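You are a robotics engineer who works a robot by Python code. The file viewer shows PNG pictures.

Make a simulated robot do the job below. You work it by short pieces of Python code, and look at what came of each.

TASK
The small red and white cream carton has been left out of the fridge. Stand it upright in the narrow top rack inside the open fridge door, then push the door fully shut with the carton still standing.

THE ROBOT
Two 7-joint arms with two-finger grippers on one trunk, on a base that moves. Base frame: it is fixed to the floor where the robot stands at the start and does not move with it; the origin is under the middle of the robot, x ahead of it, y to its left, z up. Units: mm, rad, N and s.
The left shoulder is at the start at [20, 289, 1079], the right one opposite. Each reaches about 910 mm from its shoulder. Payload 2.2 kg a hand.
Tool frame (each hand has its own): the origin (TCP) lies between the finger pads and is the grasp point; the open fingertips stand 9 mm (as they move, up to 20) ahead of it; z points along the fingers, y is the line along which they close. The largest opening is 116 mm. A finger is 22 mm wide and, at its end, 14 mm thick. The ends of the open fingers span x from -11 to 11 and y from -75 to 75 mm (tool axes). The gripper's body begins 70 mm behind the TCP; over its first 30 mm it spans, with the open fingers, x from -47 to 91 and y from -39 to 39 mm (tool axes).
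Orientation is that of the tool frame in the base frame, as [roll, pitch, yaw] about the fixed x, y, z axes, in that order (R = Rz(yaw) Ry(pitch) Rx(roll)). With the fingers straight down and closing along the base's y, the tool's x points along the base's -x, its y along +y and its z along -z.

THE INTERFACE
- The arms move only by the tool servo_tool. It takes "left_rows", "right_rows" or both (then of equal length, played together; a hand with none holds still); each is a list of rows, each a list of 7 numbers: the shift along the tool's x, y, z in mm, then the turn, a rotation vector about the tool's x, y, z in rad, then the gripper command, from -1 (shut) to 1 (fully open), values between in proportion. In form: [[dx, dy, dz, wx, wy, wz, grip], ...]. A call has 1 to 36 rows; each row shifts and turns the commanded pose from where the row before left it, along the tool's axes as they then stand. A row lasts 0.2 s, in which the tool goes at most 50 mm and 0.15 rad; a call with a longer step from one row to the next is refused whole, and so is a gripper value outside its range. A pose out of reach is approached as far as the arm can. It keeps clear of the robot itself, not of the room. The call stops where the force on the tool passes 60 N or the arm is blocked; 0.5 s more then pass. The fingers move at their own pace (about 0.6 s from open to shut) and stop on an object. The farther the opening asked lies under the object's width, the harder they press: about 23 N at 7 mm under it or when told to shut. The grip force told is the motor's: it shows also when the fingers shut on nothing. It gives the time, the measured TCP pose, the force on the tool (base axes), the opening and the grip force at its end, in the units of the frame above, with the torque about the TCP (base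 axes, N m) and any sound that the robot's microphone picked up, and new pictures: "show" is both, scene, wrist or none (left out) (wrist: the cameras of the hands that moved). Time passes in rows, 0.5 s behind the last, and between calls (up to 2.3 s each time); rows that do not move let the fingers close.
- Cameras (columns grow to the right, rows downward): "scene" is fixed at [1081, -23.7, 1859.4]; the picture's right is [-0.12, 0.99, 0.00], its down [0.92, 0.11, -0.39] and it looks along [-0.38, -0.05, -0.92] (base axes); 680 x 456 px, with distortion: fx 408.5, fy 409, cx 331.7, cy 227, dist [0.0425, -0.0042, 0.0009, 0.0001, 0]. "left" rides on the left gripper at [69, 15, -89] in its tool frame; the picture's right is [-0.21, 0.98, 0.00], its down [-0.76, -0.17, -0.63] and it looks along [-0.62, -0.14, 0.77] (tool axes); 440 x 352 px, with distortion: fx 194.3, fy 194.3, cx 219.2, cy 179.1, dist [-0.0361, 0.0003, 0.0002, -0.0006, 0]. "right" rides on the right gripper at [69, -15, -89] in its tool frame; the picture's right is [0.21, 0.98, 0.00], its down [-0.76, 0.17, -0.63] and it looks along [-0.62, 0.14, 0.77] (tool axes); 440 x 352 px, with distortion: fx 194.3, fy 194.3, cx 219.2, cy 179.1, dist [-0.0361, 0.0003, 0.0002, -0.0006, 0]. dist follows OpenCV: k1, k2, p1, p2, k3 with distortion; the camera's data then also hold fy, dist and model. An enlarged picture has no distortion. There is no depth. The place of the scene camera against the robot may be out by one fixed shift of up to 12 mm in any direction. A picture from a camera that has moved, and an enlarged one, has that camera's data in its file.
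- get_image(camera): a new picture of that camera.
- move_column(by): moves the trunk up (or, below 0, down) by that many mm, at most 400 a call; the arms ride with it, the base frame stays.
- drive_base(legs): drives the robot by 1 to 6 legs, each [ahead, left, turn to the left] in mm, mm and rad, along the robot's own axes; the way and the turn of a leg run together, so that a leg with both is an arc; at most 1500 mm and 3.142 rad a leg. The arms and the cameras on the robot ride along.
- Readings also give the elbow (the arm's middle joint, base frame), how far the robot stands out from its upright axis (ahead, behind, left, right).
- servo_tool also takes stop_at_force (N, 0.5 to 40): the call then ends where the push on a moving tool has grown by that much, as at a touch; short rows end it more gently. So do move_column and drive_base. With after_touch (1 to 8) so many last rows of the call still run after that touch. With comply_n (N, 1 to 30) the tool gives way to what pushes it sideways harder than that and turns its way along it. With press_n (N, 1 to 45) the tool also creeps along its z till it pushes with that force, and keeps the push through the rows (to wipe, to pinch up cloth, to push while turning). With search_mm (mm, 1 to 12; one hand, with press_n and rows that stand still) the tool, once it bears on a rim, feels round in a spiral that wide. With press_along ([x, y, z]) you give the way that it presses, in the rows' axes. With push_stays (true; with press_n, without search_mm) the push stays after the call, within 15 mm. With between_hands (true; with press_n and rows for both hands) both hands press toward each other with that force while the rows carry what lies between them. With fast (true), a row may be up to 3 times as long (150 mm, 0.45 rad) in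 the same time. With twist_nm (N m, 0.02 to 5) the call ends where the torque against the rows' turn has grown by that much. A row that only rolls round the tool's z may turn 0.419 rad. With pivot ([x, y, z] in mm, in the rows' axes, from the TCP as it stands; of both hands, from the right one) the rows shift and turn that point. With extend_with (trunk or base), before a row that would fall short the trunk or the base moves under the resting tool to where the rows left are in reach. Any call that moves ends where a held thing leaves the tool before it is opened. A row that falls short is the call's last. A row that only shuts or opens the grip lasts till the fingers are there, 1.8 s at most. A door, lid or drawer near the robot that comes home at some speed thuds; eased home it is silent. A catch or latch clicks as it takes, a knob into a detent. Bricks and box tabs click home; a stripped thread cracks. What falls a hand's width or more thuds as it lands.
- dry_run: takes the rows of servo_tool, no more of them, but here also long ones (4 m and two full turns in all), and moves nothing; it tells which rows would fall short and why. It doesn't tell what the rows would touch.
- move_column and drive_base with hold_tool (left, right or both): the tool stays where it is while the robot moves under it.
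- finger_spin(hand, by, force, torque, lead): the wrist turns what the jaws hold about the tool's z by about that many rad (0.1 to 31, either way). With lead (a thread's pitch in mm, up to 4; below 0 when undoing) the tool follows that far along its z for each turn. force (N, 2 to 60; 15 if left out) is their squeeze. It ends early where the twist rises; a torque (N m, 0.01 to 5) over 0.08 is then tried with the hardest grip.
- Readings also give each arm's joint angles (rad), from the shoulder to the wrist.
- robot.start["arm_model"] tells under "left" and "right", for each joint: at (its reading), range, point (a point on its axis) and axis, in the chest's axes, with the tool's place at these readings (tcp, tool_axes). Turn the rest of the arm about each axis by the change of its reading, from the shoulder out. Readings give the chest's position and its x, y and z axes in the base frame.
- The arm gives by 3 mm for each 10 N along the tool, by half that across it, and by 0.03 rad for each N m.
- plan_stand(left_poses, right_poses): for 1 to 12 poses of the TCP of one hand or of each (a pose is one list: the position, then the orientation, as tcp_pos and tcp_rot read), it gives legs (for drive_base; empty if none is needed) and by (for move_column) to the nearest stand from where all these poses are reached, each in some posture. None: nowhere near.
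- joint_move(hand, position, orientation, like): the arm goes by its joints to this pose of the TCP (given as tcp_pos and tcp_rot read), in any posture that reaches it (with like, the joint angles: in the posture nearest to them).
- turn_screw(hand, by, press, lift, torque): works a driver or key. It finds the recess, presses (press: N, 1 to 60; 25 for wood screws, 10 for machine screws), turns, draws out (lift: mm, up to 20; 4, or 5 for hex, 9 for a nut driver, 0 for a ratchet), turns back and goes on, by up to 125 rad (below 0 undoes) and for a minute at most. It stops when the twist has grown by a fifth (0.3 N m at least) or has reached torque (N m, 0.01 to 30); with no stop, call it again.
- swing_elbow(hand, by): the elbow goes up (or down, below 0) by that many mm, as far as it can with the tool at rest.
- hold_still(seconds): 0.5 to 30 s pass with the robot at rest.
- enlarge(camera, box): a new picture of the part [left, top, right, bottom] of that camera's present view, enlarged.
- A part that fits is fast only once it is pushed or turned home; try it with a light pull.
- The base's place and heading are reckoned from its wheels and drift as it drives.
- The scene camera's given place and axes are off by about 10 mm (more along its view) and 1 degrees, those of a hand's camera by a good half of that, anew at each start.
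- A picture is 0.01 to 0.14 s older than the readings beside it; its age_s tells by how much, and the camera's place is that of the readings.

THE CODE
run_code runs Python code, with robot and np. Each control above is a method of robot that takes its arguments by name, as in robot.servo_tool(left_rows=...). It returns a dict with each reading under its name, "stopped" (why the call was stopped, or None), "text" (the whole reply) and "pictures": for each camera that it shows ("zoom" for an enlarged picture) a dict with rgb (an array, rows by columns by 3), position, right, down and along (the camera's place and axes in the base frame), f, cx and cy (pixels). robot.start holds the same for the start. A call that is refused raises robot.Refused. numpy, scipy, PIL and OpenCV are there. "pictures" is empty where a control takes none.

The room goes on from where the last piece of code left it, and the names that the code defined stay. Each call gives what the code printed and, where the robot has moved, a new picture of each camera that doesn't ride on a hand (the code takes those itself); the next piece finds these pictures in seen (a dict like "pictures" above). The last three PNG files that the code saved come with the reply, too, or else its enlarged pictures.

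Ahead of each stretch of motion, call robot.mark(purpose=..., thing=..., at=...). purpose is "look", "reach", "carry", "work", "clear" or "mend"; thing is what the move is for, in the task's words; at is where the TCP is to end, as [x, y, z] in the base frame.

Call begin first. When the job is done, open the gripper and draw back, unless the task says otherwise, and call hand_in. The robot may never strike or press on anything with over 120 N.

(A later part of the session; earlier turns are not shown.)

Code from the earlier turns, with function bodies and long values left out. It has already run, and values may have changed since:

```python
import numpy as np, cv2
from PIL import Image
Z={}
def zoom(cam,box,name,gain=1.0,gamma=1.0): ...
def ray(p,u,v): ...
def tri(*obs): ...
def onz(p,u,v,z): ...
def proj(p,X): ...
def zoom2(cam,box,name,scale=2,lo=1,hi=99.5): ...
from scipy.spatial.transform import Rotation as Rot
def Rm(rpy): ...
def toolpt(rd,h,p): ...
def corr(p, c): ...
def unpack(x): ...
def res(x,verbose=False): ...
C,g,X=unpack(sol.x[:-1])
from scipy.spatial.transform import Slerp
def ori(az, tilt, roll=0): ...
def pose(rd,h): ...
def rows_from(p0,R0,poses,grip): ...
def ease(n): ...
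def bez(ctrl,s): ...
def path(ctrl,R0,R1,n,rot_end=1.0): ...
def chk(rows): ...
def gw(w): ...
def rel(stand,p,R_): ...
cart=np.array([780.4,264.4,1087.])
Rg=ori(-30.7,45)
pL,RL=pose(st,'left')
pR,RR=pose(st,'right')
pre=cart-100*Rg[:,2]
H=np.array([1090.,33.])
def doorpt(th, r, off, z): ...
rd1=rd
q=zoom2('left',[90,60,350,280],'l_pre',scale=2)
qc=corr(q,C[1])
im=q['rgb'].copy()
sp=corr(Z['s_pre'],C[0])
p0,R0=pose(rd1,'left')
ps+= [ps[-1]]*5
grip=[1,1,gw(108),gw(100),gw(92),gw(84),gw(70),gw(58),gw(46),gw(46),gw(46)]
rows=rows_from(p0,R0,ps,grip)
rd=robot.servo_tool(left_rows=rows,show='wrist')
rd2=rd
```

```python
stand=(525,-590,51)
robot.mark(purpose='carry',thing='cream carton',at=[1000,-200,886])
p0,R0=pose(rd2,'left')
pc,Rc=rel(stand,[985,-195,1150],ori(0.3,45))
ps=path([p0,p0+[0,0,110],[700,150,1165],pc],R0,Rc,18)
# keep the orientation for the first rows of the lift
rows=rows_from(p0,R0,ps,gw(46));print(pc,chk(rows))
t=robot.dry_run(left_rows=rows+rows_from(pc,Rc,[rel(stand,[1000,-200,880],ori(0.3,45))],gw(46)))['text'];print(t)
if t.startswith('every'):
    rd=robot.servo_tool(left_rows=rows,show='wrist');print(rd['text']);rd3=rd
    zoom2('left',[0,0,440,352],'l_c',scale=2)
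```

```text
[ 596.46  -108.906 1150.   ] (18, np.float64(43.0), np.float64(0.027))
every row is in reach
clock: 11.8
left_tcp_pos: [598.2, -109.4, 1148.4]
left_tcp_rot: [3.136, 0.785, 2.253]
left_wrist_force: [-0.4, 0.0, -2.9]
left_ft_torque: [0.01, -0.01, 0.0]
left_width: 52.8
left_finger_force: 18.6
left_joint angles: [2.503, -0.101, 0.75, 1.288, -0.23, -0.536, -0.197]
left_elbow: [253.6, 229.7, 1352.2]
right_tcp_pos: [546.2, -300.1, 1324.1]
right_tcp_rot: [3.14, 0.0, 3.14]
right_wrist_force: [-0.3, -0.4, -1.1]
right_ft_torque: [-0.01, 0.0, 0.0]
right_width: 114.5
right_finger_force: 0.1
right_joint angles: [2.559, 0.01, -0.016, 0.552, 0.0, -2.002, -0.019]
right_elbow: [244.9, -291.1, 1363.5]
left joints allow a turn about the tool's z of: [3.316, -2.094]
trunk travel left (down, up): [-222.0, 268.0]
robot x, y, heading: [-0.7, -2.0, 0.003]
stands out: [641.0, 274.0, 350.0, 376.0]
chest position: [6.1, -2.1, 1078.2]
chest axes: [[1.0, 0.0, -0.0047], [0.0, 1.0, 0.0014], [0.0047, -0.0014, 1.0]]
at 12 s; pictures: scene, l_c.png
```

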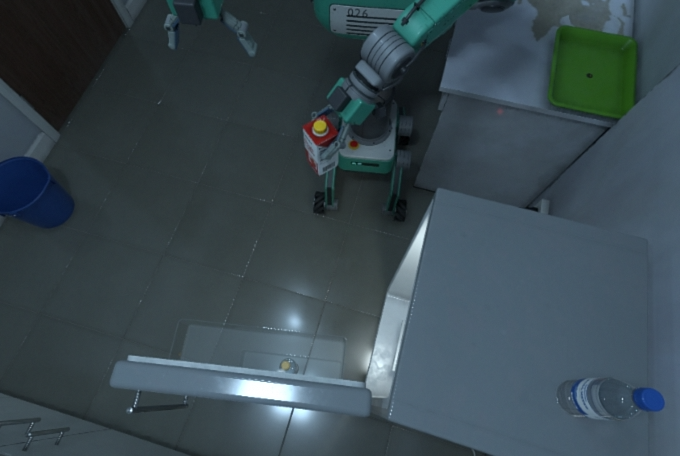

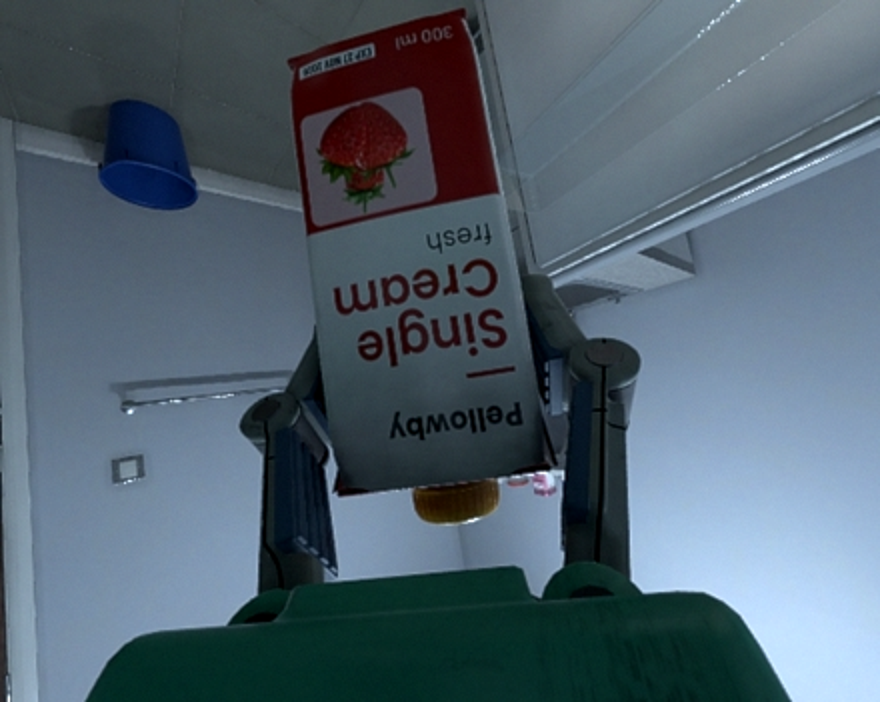

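```python
x0_,y0_,h0=rd3['robot x, y, heading']
th=np.radians(stand[2])-h0
d=Rot.from_euler('z',-h0).as_matrix()[:2,:2]@(np.array(stand[:2])-[x0_,y0_])
A=np.array([[np.sin(th),-(1-np.cos(th))],[1-np.cos(th),np.sin(th)]])/th
leg=np.linalg.solve(A,d);print(leg,th)
rd=robot.drive_base(legs=[[float(leg[0]),float(leg[1]),float(th)]]);print(rd['text']);rd4=rd
print({a:b for a,b in rd['pictures']['scene'].items() if a!='rgb'})
zoom2('left',[0,0,440,352],'l_d',scale=2)
zoom2('right',[0,0,440,352],'r_d',scale=3,hi=97)
zoom2('scene',[100,260,400,456],'s_d')
```

```text
[ 227.603 -782.788] 0.8871179185171081
clock: 16.7
left_tcp_pos: [991.0, -195.9, 1148.1]
left_tcp_rot: [3.134, 0.783, -3.133]
left_wrist_force: [0.7, 0.9, -3.0]
left_ft_torque: [-0.01, -0.04, 0.02]
left_width: 52.8
left_finger_force: 18.5
left_joint angles: [2.503, -0.103, 0.75, 1.288, -0.23, -0.536, -0.197]
left_elbow: [510.0, -255.2, 1353.0]
right_tcp_pos: [1106.9, -354.1, 1323.1]
right_tcp_rot: [3.14, -0.001, -2.245]
right_wrist_force: [0.8, 0.4, -0.3]
right_ft_torque: [0.01, -0.03, 0.02]
right_width: 114.5
right_finger_force: 0.0
right_joint angles: [2.557, 0.01, -0.016, 0.55, 0.0, -2.002, -0.019]
right_elbow: [916.7, -584.1, 1364.8]
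trunk travel left (down, up): [-222.0, 268.0]
robot x, y, heading: [531.2, -592.9, 0.895]
stands out: [641.0, 289.0, 350.0, 376.0]
chest position: [536.4, -590.3, 1079.2]
chest axes: [[0.6234, 0.7818, -0.0047], [-0.7819, 0.6235, 0.0017], [0.0042, 0.0026, 1.0]]
cut short: leg 1
{'position': array([1080.9,  -23.6, 1859.4]), 'right': array([-0.119,  0.993,  0.   ]), 'down': array([ 0.916,  0.11 , -0.386]), 'along': array([-0.383, -0.046, -0.923]), 'f': 408.5, 'cx': 331.7, 'cy': 227.0, 'fy': 409.0, 'dist': array([ 0.043, -0.004,  0.001,  0.   ,  0.   ]), 'model': 'radial', 'age_s': 0.122}
at 17 s; pictures: scene, l_d.png, r_d.png, s_d.png
```

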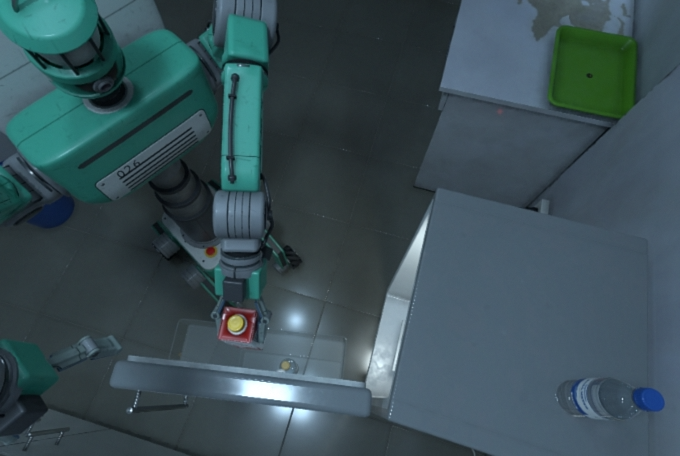

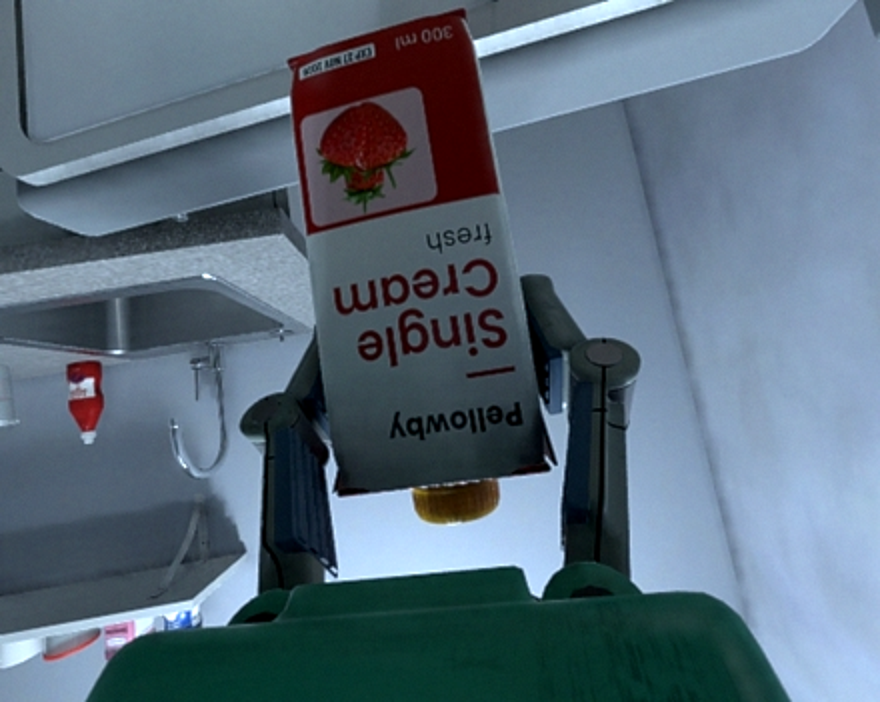

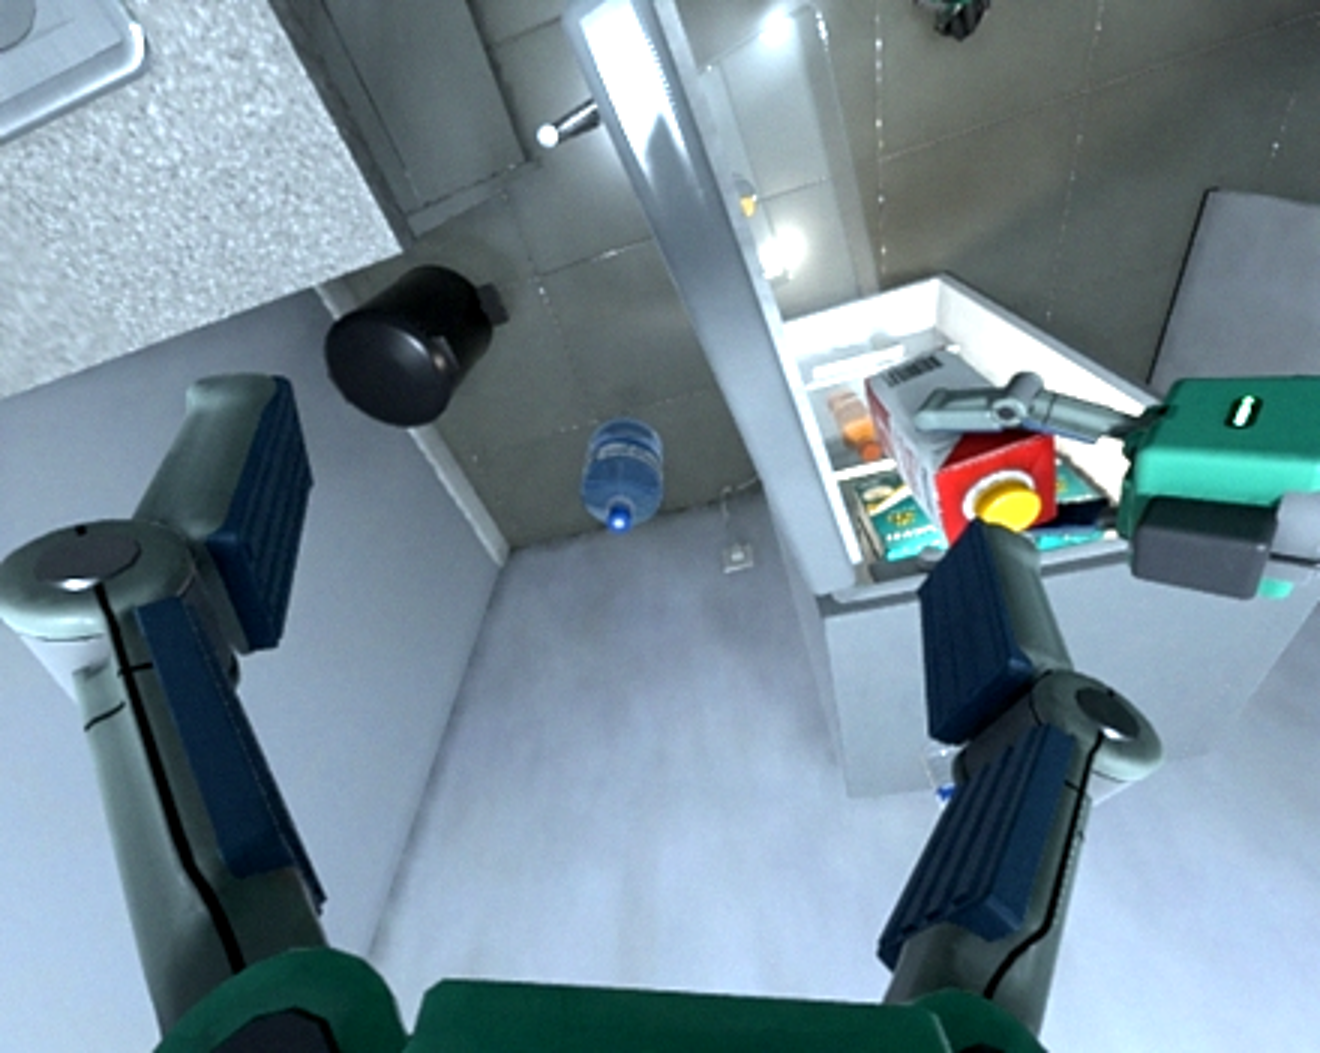

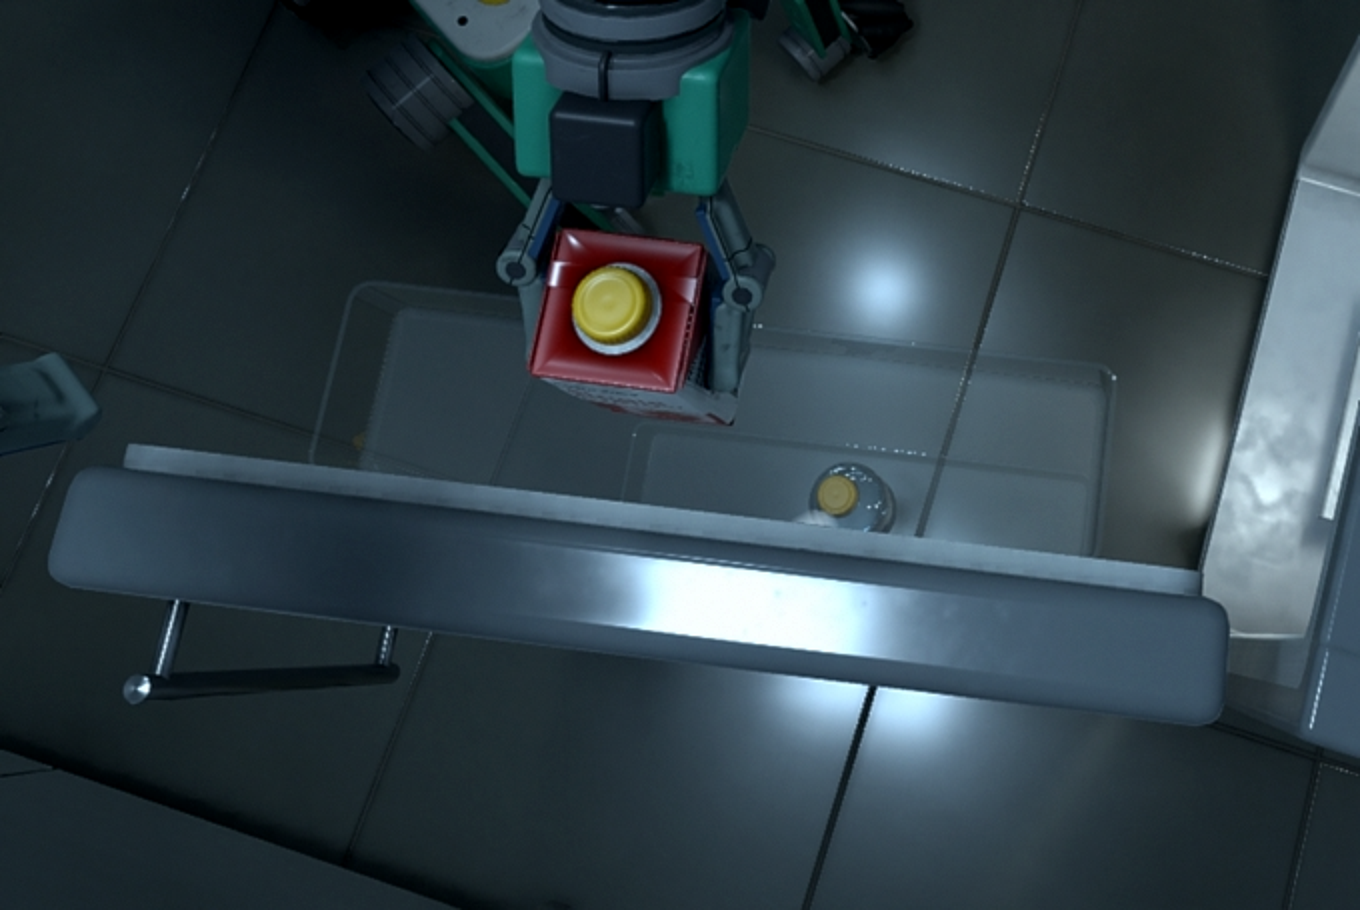

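```python
print(rd4['stopped'],[k for k in rd4.keys()])
zoom2('scene',[0,0,340,300],'s_rob',hi=98)
sd=corr(Z['s_d'],C[0])
pg,Rg_=pose(rd2,'left')
# carton corners in the tool frame (as gripped)
sg=corr(Z['s_g'],C[0])
top=[onz(sg,u,v,1120.3) for u,v in [(620,478),(538,597),(768,572),(697,695)]]
print(top)
topT=[Rg_.T@(w-pg) for w in top]
for T,uv in zip(topT,[(559,229),(529,375),(705,245),(678,392)]):
    W=toolpt(rd4,'left',T);print(W,onz(sd,*uv,W[2])-W)
rdc=corr(Z['r_d'],C[2])
print('handle top',tri((rdc,547,135),(sd,137,689)))
for (u,v) in [(880,160),(538,276),(1086,93)]:
    W=onz(rdc,u,v,0);c,s_=np.cos(g[2]),np.sin(g[2]);d=W[:2]-g[:2];print(W,(c*d[0]+s_*d[1])/g[3],(-s_*d[0]+c*d[1])/g[4])
zoom2('right',[160,0,330,130],'r_d2',hi=97)
```

```text
None ['stopped', 'text', 'clock', 'left_tcp_pos', 'left_tcp_rot', 'left_wrist_force', 'left_ft_torque', 'left_width', 'left_finger_force', 'left_joint angles', 'left_elbow', 'right_tcp_pos', 'right_tcp_rot', 'right_wrist_force', 'right_ft_torque', 'right_width', 'right_finger_force', 'right_joint angles', 'right_elbow', 'trunk travel left (down, up)', 'robot x, y, heading', 'stands out', 'chest position', 'chest axes', 'cut short', 'pictures']
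[array([ 744.139,  253.898, 1120.3  ]), array([ 787.837,  226.694, 1120.3  ]), array([ 771.354,  298.858, 1120.3  ]), array([ 814.796,  274.531, 1120.3  ])]
[ 966.617 -223.951 1179.306] [-3.327 -3.139  0.   ]
[1018.09  -224.247 1179.247] [-2.613 -2.416  0.   ]
[ 966.262 -171.398 1179.722] [-3.13  -1.458  0.   ]
[1016.01  -169.378 1179.683] [-0.685 -3.489  0.   ]
handle top (array([1149.058, -427.82 ,  973.527]), [3.7, 3.7])
[ 689.361 -122.066    0.   ] 1.016711097762829 -0.015133963316115353
[1486.021 -251.799    0.   ] 3.0155657331751944 0.008937606523782603
[292.573 -52.477   0.   ] 0.01902638962706784 -0.01499967742057275
at 17 s; pictures: s_rob.png, r_d2.png
```

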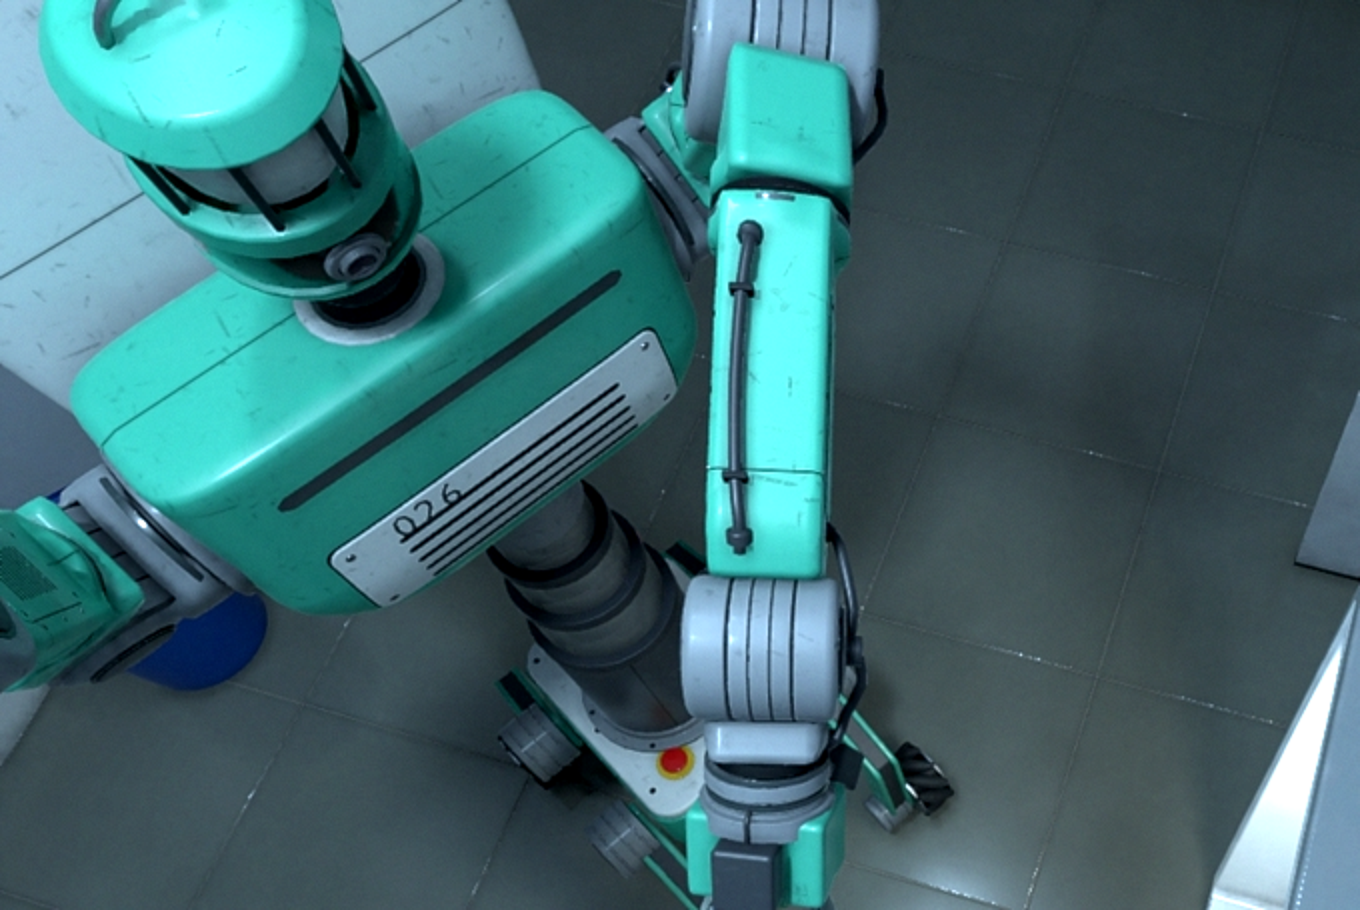

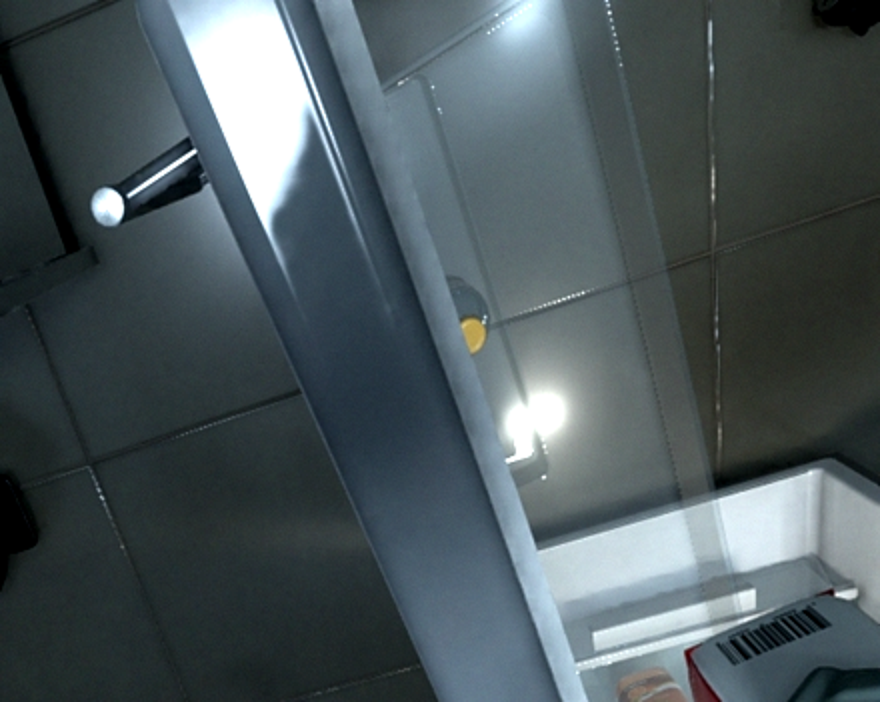

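```python
robot.mark(purpose='carry',thing='cream carton',at=[1004,-196,889])
p0,R0=pose(rd4,'left');Rp=ori(0.3,45)
ps=path([p0,[1002,-196,1080],[1004,-196,1000],[1004,-196,910]],R0,Rp,11,rot_end=0.5)
rows=rows_from(p0,R0,ps,gw(46));print(chk(rows))
t=robot.dry_run(left_rows=rows)['text'];print(t)
if t.startswith('every'):
    rd=robot.servo_tool(left_rows=rows);print(rd['text']);rd5=rd
    zoom2('left',[0,0,440,352],'l_e',scale=2)
    zoom2('right',[190,20,330,150],'r_e',hi=97)
    zoom2('scene',[200,280,340,400],'s_e')
```

```text
(11, np.float64(30.9), np.float64(0.003))
every row is in reach
clock: 19.3
left_tcp_pos: [1004.3, -194.4, 909.1]
left_tcp_rot: [3.136, 0.784, -3.139]
left_wrist_force: [-0.2, -0.5, -3.3]
left_ft_torque: [-0.02, 0.0, -0.02]
left_width: 52.8
left_finger_force: 18.5
left_joint angles: [2.185, -0.22, 0.597, 1.428, -0.283, -0.066, -0.232]
left_elbow: [582.6, -220.8, 1258.2]
right_tcp_pos: [1106.7, -353.7, 1323.2]
right_tcp_rot: [3.14, -0.001, -2.245]
right_wrist_force: [0.2, -0.1, -0.5]
right_ft_torque: [-0.01, 0.02, 0.01]
right_width: 114.5
right_finger_force: 0.1
right_joint angles: [2.559, 0.01, -0.016, 0.552, 0.0, -2.002, -0.019]
right_elbow: [916.1, -583.0, 1367.0]
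left joints allow a turn about the tool's z of: [3.665, -2.967]
trunk travel left (down, up): [-222.0, 268.0]
robot x, y, heading: [531.1, -592.8, 0.895]
stands out: [650.0, 289.0, 355.0, 376.0]
chest position: [536.6, -590.0, 1079.2]
chest axes: [[0.6234, 0.7819, -0.0051], [-0.7819, 0.6234, 0.0017], [0.0045, 0.0029, 1.0]]
at 19 s; pictures: scene, l_e.png, r_e.png, s_e.png
```

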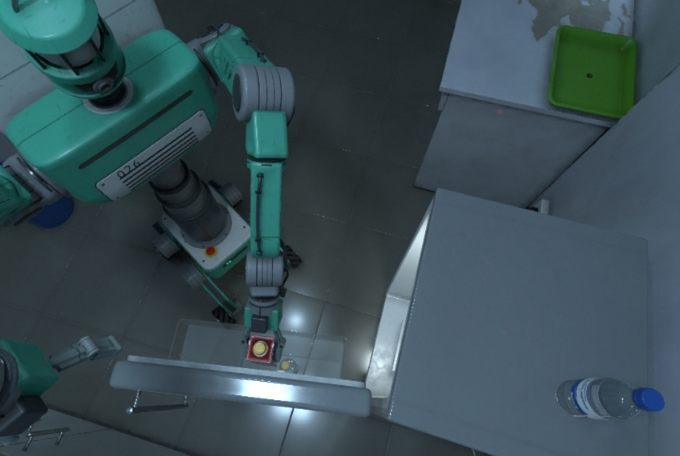

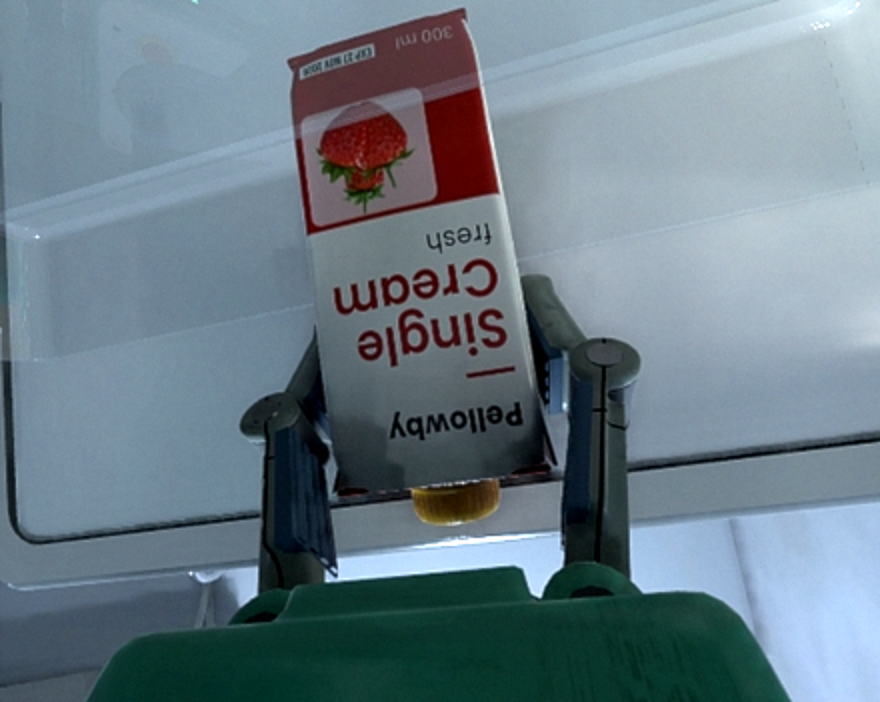

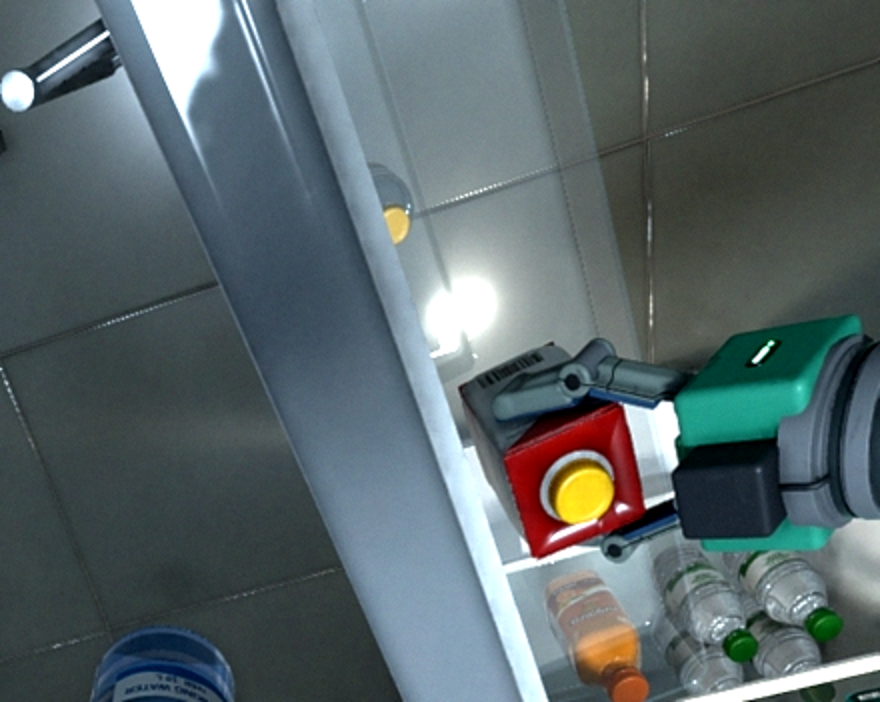

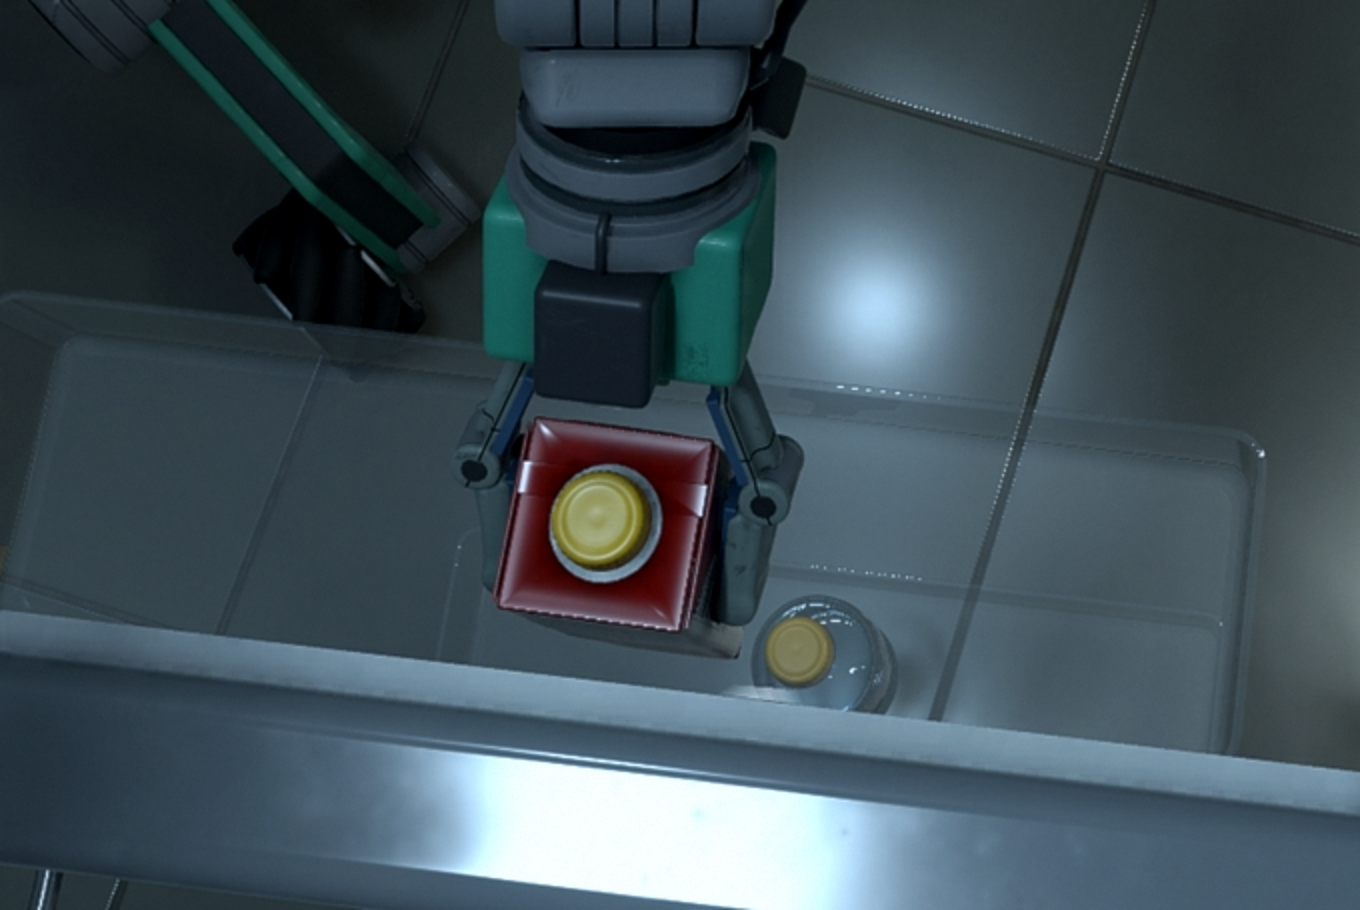

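```python
p0,R0=pose(rd5,'left')
dz=np.cumsum([4,4,4]+[2]*12)
ps=[(p0-[0,0,d],R0) for d in dz]
rd=robot.servo_tool(left_rows=rows_from(p0,R0,ps,gw(46)),stop_at_force=2.5);print(rd['stopped'],rd['text']);rd6=rd
zoom2('left',[0,0,440,352],'l_f',scale=2)
zoom2('right',[220,50,310,140],'r_f',hi=97)
```

```text
stopped in row 10 (left hand): the force on the tool changed by as much as was asked; the commanded pose now lies on the row's line, as far along as the tool got clock: 21.8
left_tcp_pos: [1004.4, -195.6, 887.7]
left_tcp_rot: [3.136, 0.784, -3.139]
left_wrist_force: [0.2, 0.1, -3.9]
left_ft_torque: [0.03, -0.02, 0.01]
left_width: 52.8
left_finger_force: 18.1
left_joint angles: [2.149, -0.232, 0.579, 1.424, -0.286, -0.031, -0.236]
left_elbow: [589.4, -220.7, 1246.8]
right_tcp_pos: [1106.5, -353.7, 1323.2]
right_tcp_rot: [3.14, -0.001, -2.245]
right_wrist_force: [-0.3, -0.9, -0.7]
right_ft_torque: [0.0, 0.01, -0.01]
right_width: 114.5
right_finger_force: 0.0
right_joint angles: [2.557, 0.01, -0.016, 0.552, 0.0, -2.002, -0.019]
right_elbow: [915.7, -585.0, 1365.1]
left joints allow a turn about the tool's z of: [3.665, -3.316]
trunk travel left (down, up): [-222.0, 268.0]
robot x, y, heading: [531.0, -592.8, 0.895]
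stands out: [649.0, 289.0, 356.0, 376.0]
chest position: [536.5, -590.1, 1079.2]
chest axes: [[0.6234, 0.7819, -0.0049], [-0.7819, 0.6234, 0.0017], [0.0044, 0.0028, 1.0]]
stopped in row 10 (left hand): the force on the tool changed by as much as was asked; the commanded pose now lies on the row's line, as far along as the tool got
at 22 s; pictures: scene, l_f.png, r_f.png
```

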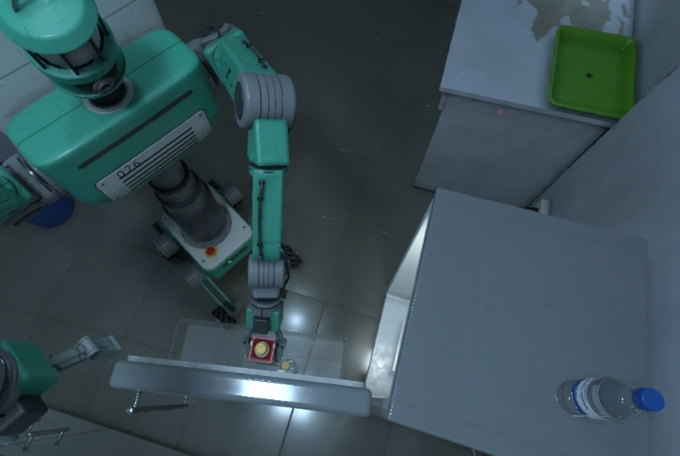

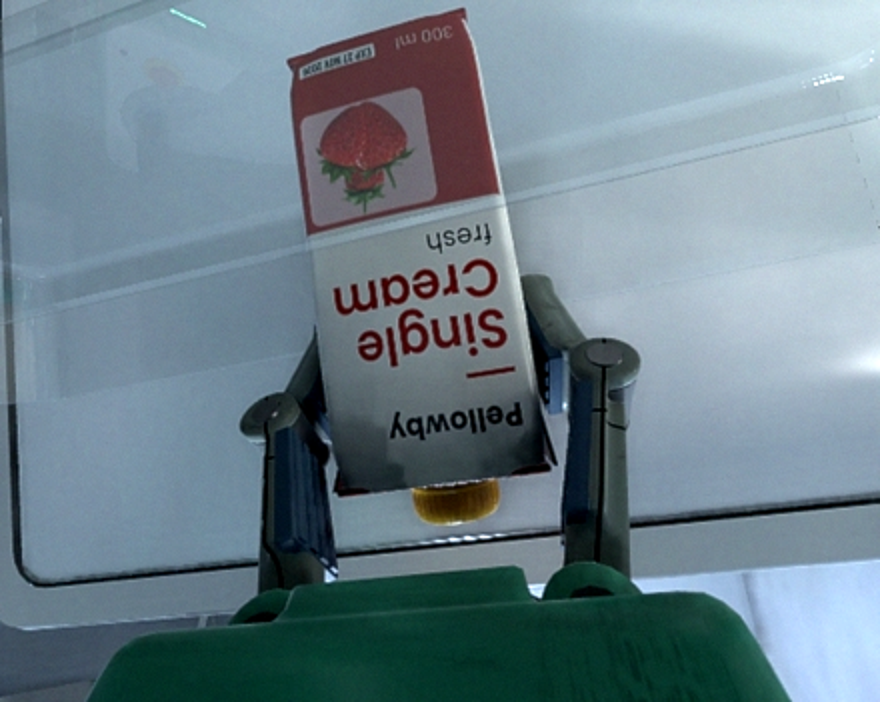

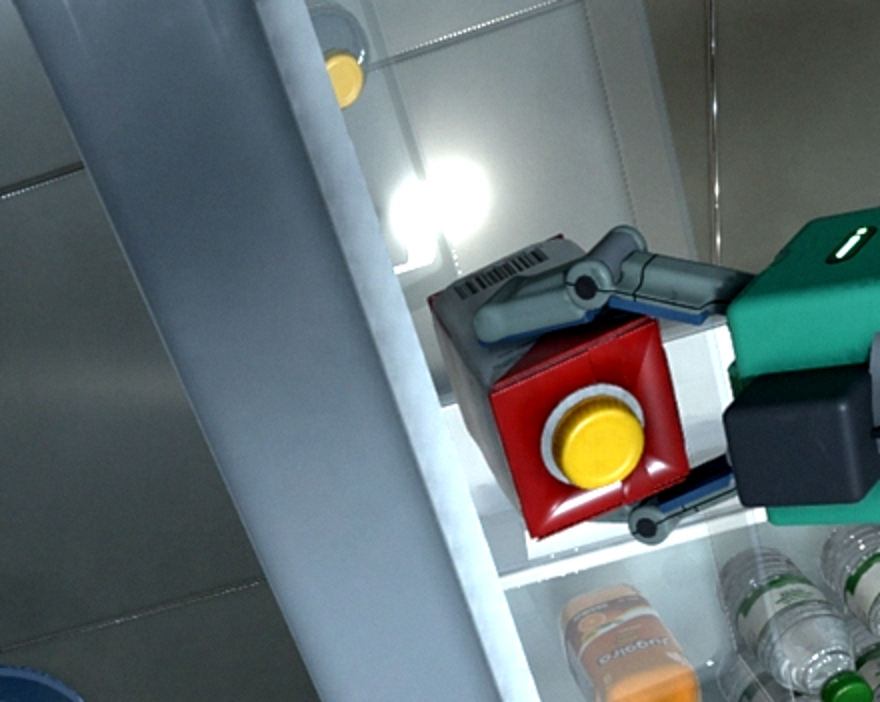

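```python
p0,R0=pose(rd6,'left')
ps=[(p0-[0,0,d],R0) for d in (0.8,1.5,1.5,1.5,1.5)]
rows=rows_from(p0,R0,ps,gw(46))
for r_ in rows: r_[3:6]=[0,0,0]
rd=robot.servo_tool(left_rows=rows);print(rd['stopped'],rd['text']);rd7=rd
```

```text
None clock: 22.8
left_tcp_pos: [1004.6, -196.1, 887.5]
left_tcp_rot: [3.139, 0.787, -3.137]
left_wrist_force: [-0.3, -0.7, 1.8]
left_mean force: [-1.09, 0.12, 0.38]
left_ft_torque: [-0.08, 0.01, 0.0]
left_width: 52.8
left_finger_force: 18.0
left_joint angles: [2.145, -0.23, 0.581, 1.422, -0.286, -0.031, -0.237]
left_elbow: [591.5, -219.4, 1248.7]
right_tcp_pos: [1107.8, -355.0, 1324.3]
right_tcp_rot: [3.14, -0.001, -2.245]
right_wrist_force: [-0.1, 0.5, -0.1]
right_mean force: [0.02, -0.03, -0.34]
right_ft_torque: [-0.01, -0.02, 0.05]
right_width: 114.5
right_finger_force: 0.0
right_joint angles: [2.557, 0.01, -0.016, 0.55, 0.0, -2.002, -0.019]
right_elbow: [913.6, -584.6, 1365.6]
left joints allow a turn about the tool's z of: [3.665, -3.491]
trunk travel left (down, up): [-222.0, 268.0]
robot x, y, heading: [531.0, -592.7, 0.895]
stands out: [649.0, 289.0, 356.0, 375.0]
chest position: [536.0, -590.4, 1079.3]
chest axes: [[0.6234, 0.7819, -0.0044], [-0.7819, 0.6234, 0.0015], [0.004, 0.0025, 1.0]]
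at 23 s; pictures: scene
```

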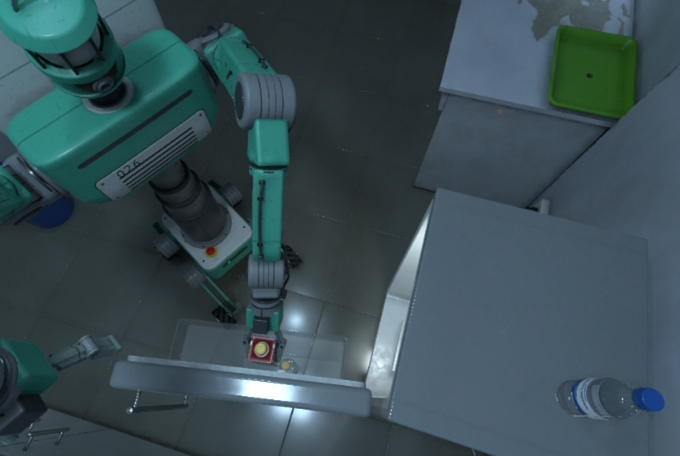

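```python
se=corr(Z['s_e'],C[0])
for uv in [(355,380),(425,315),(480,215)]:
    W=onz(se,*uv,50);print(W,np.linalg.norm(W[:2]-H))
drift=np.array([3.,3.,0])  # reading = true + drift
p0,R0=pose(rd7,'left')
park=np.array([510,10,1125.]);Rpark=ori(5,30)
zt=R0[:,2]
ps=[(p0,R0)]*4
ctrl=[p0,p0-190*zt,p0-300*zt,[640,-110,1125],park]
n=22;sl=Slerp([0,1],Rot.from_matrix([R0,Rpark]))
for s_ in ease(n):
    u=np.clip((s_-0.2)/0.8,0,1);ps.append((bez(ctrl,s_),sl(u*u*(3-2*u)).as_matrix()))
grip=[gw(62),gw(80),gw(95),gw(95)]+[gw(95)]*n
Lrows=rows_from(p0,R0,ps,grip);print(chk(Lrows));print(np.array([p for p,_ in ps[4:12]]))
print(robot.dry_run(left_rows=Lrows)['text'])
def push_pose(t,r_=300,off=0,z=950):
    u=np.clip(t/100,0,1);R_=ori(135-35*u,45+25*u)
    return doorpt(t,r_,17+15+off,z)+drift-6*R_[:,2],R_
pr,Rr=pose(rd7,'right')
pa,Ra=push_pose(0,off=18)
app=path([pr,[1170,-310,1230],pa+[45,-15,70],pa],Rr,Ra,18,rot_end=0.95)
Rrows=rows_from(pr,Rr,app,np.clip(np.linspace(0.8,-2,18),-1,1));print(chk(Rrows),pa)
for r_ in (300,320,340):
    seq=app[1::2]+[push_pose(t,r_) for t in range(0,109,6)]
    lr=rows_from(p0,R0,ps[4::3]+[ps[-1]]*(len(seq)-len(ps[4::3])),gw(95))
    print(r_,robot.dry_run(right_rows=rows_from(pr,Rr,seq,-1),left_rows=lr)['text'])
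```

```text
[ 865.012 -519.392   50.   ] 596.4529904451734
[ 824.683 -487.212   50.   ] 583.963371432182
[ 764.827 -467.059   50.   ] 596.4867361889209
(26, np.float64(37.3), np.float64(0.033))
[[ 996.506 -196.166  895.567]
 [ 984.652 -196.246  907.358]
 [ 969.422 -196.281  922.413]
 [ 951.261 -196.146  940.117]
 [ 930.604 -195.617  959.735]
 [ 907.819 -194.371  980.465]
 [ 883.176 -191.999 1001.493]
 [ 856.856 -188.041 1022.045]]
every row is in reach
(18, np.float64(35.3), np.float64(0.135)) [1147.57  -266.734  954.243]
300 every row is in reach
320 every row is in reach
340 every row is in reach
at 23 s; pictures: scene
```

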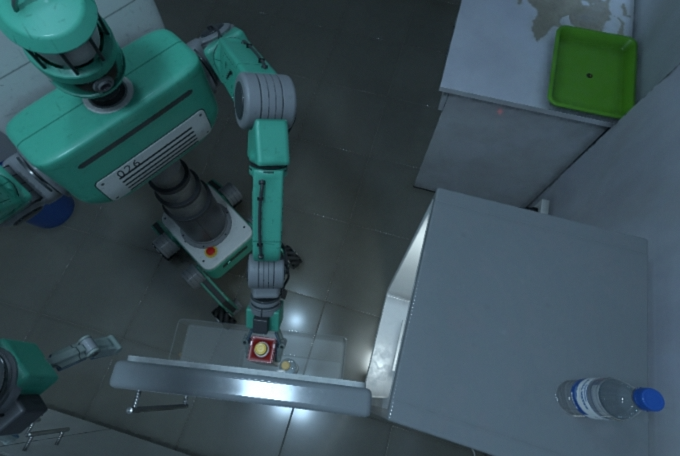

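```python
robot.mark(purpose='clear',thing='cream carton',at=park.tolist())
Lrows2=[Lrows[0],Lrows[1],Lrows[2],Lrows[3],Lrows[3]]+Lrows[4:]
for r_ in Lrows2[:5]: r_[:6]=[0]*6
rd=robot.servo_tool(left_rows=Lrows2);print(rd['stopped'],rd['text']);rd8=rd
zoom2('left',[60,60,300,250],'l_h',scale=2)
zoom2('right',[220,50,310,140],'r_h',hi=97)
zoom2('scene',[200,280,340,400],'s_h')
```

```text
None clock: 31.1
left_tcp_pos: [511.4, 10.6, 1122.8]
left_tcp_rot: [-3.136, 0.526, -3.057]
left_wrist_force: [0.5, -0.2, -0.2]
left_ft_torque: [0.0, 0.05, 0.0]
left_width: 94.2
left_finger_force: 0.2
left_joint angles: [2.93, 1.114, 0.548, 1.876, -0.887, -1.204, -0.316]
left_elbow: [109.0, -150.6, 1244.1]
right_tcp_pos: [1105.1, -353.5, 1324.1]
right_tcp_rot: [-3.141, -0.001, -2.245]
right_wrist_force: [-0.2, -1.0, 0.0]
right_ft_torque: [0.02, -0.02, 0.0]
right_width: 114.5
right_finger_force: 0.0
right_joint angles: [2.552, 0.014, -0.017, 0.545, 0.0, -2.004, -0.021]
right_elbow: [917.9, -584.6, 1364.6]
left joints allow a turn about the tool's z of: [2.793, -3.316]
trunk travel left (down, up): [-222.0, 268.0]
robot x, y, heading: [531.0, -592.8, 0.895]
stands out: [592.0, 289.0, 692.0, 373.0]
chest position: [532.9, -589.8, 1078.0]
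chest axes: [[0.6234, 0.7819, -0.0035], [-0.7819, 0.6234, -0.0019], [0.0007, 0.0039, 1.0]]
at 31 s; pictures: scene, l_h.png, r_h.png, s_h.png
```

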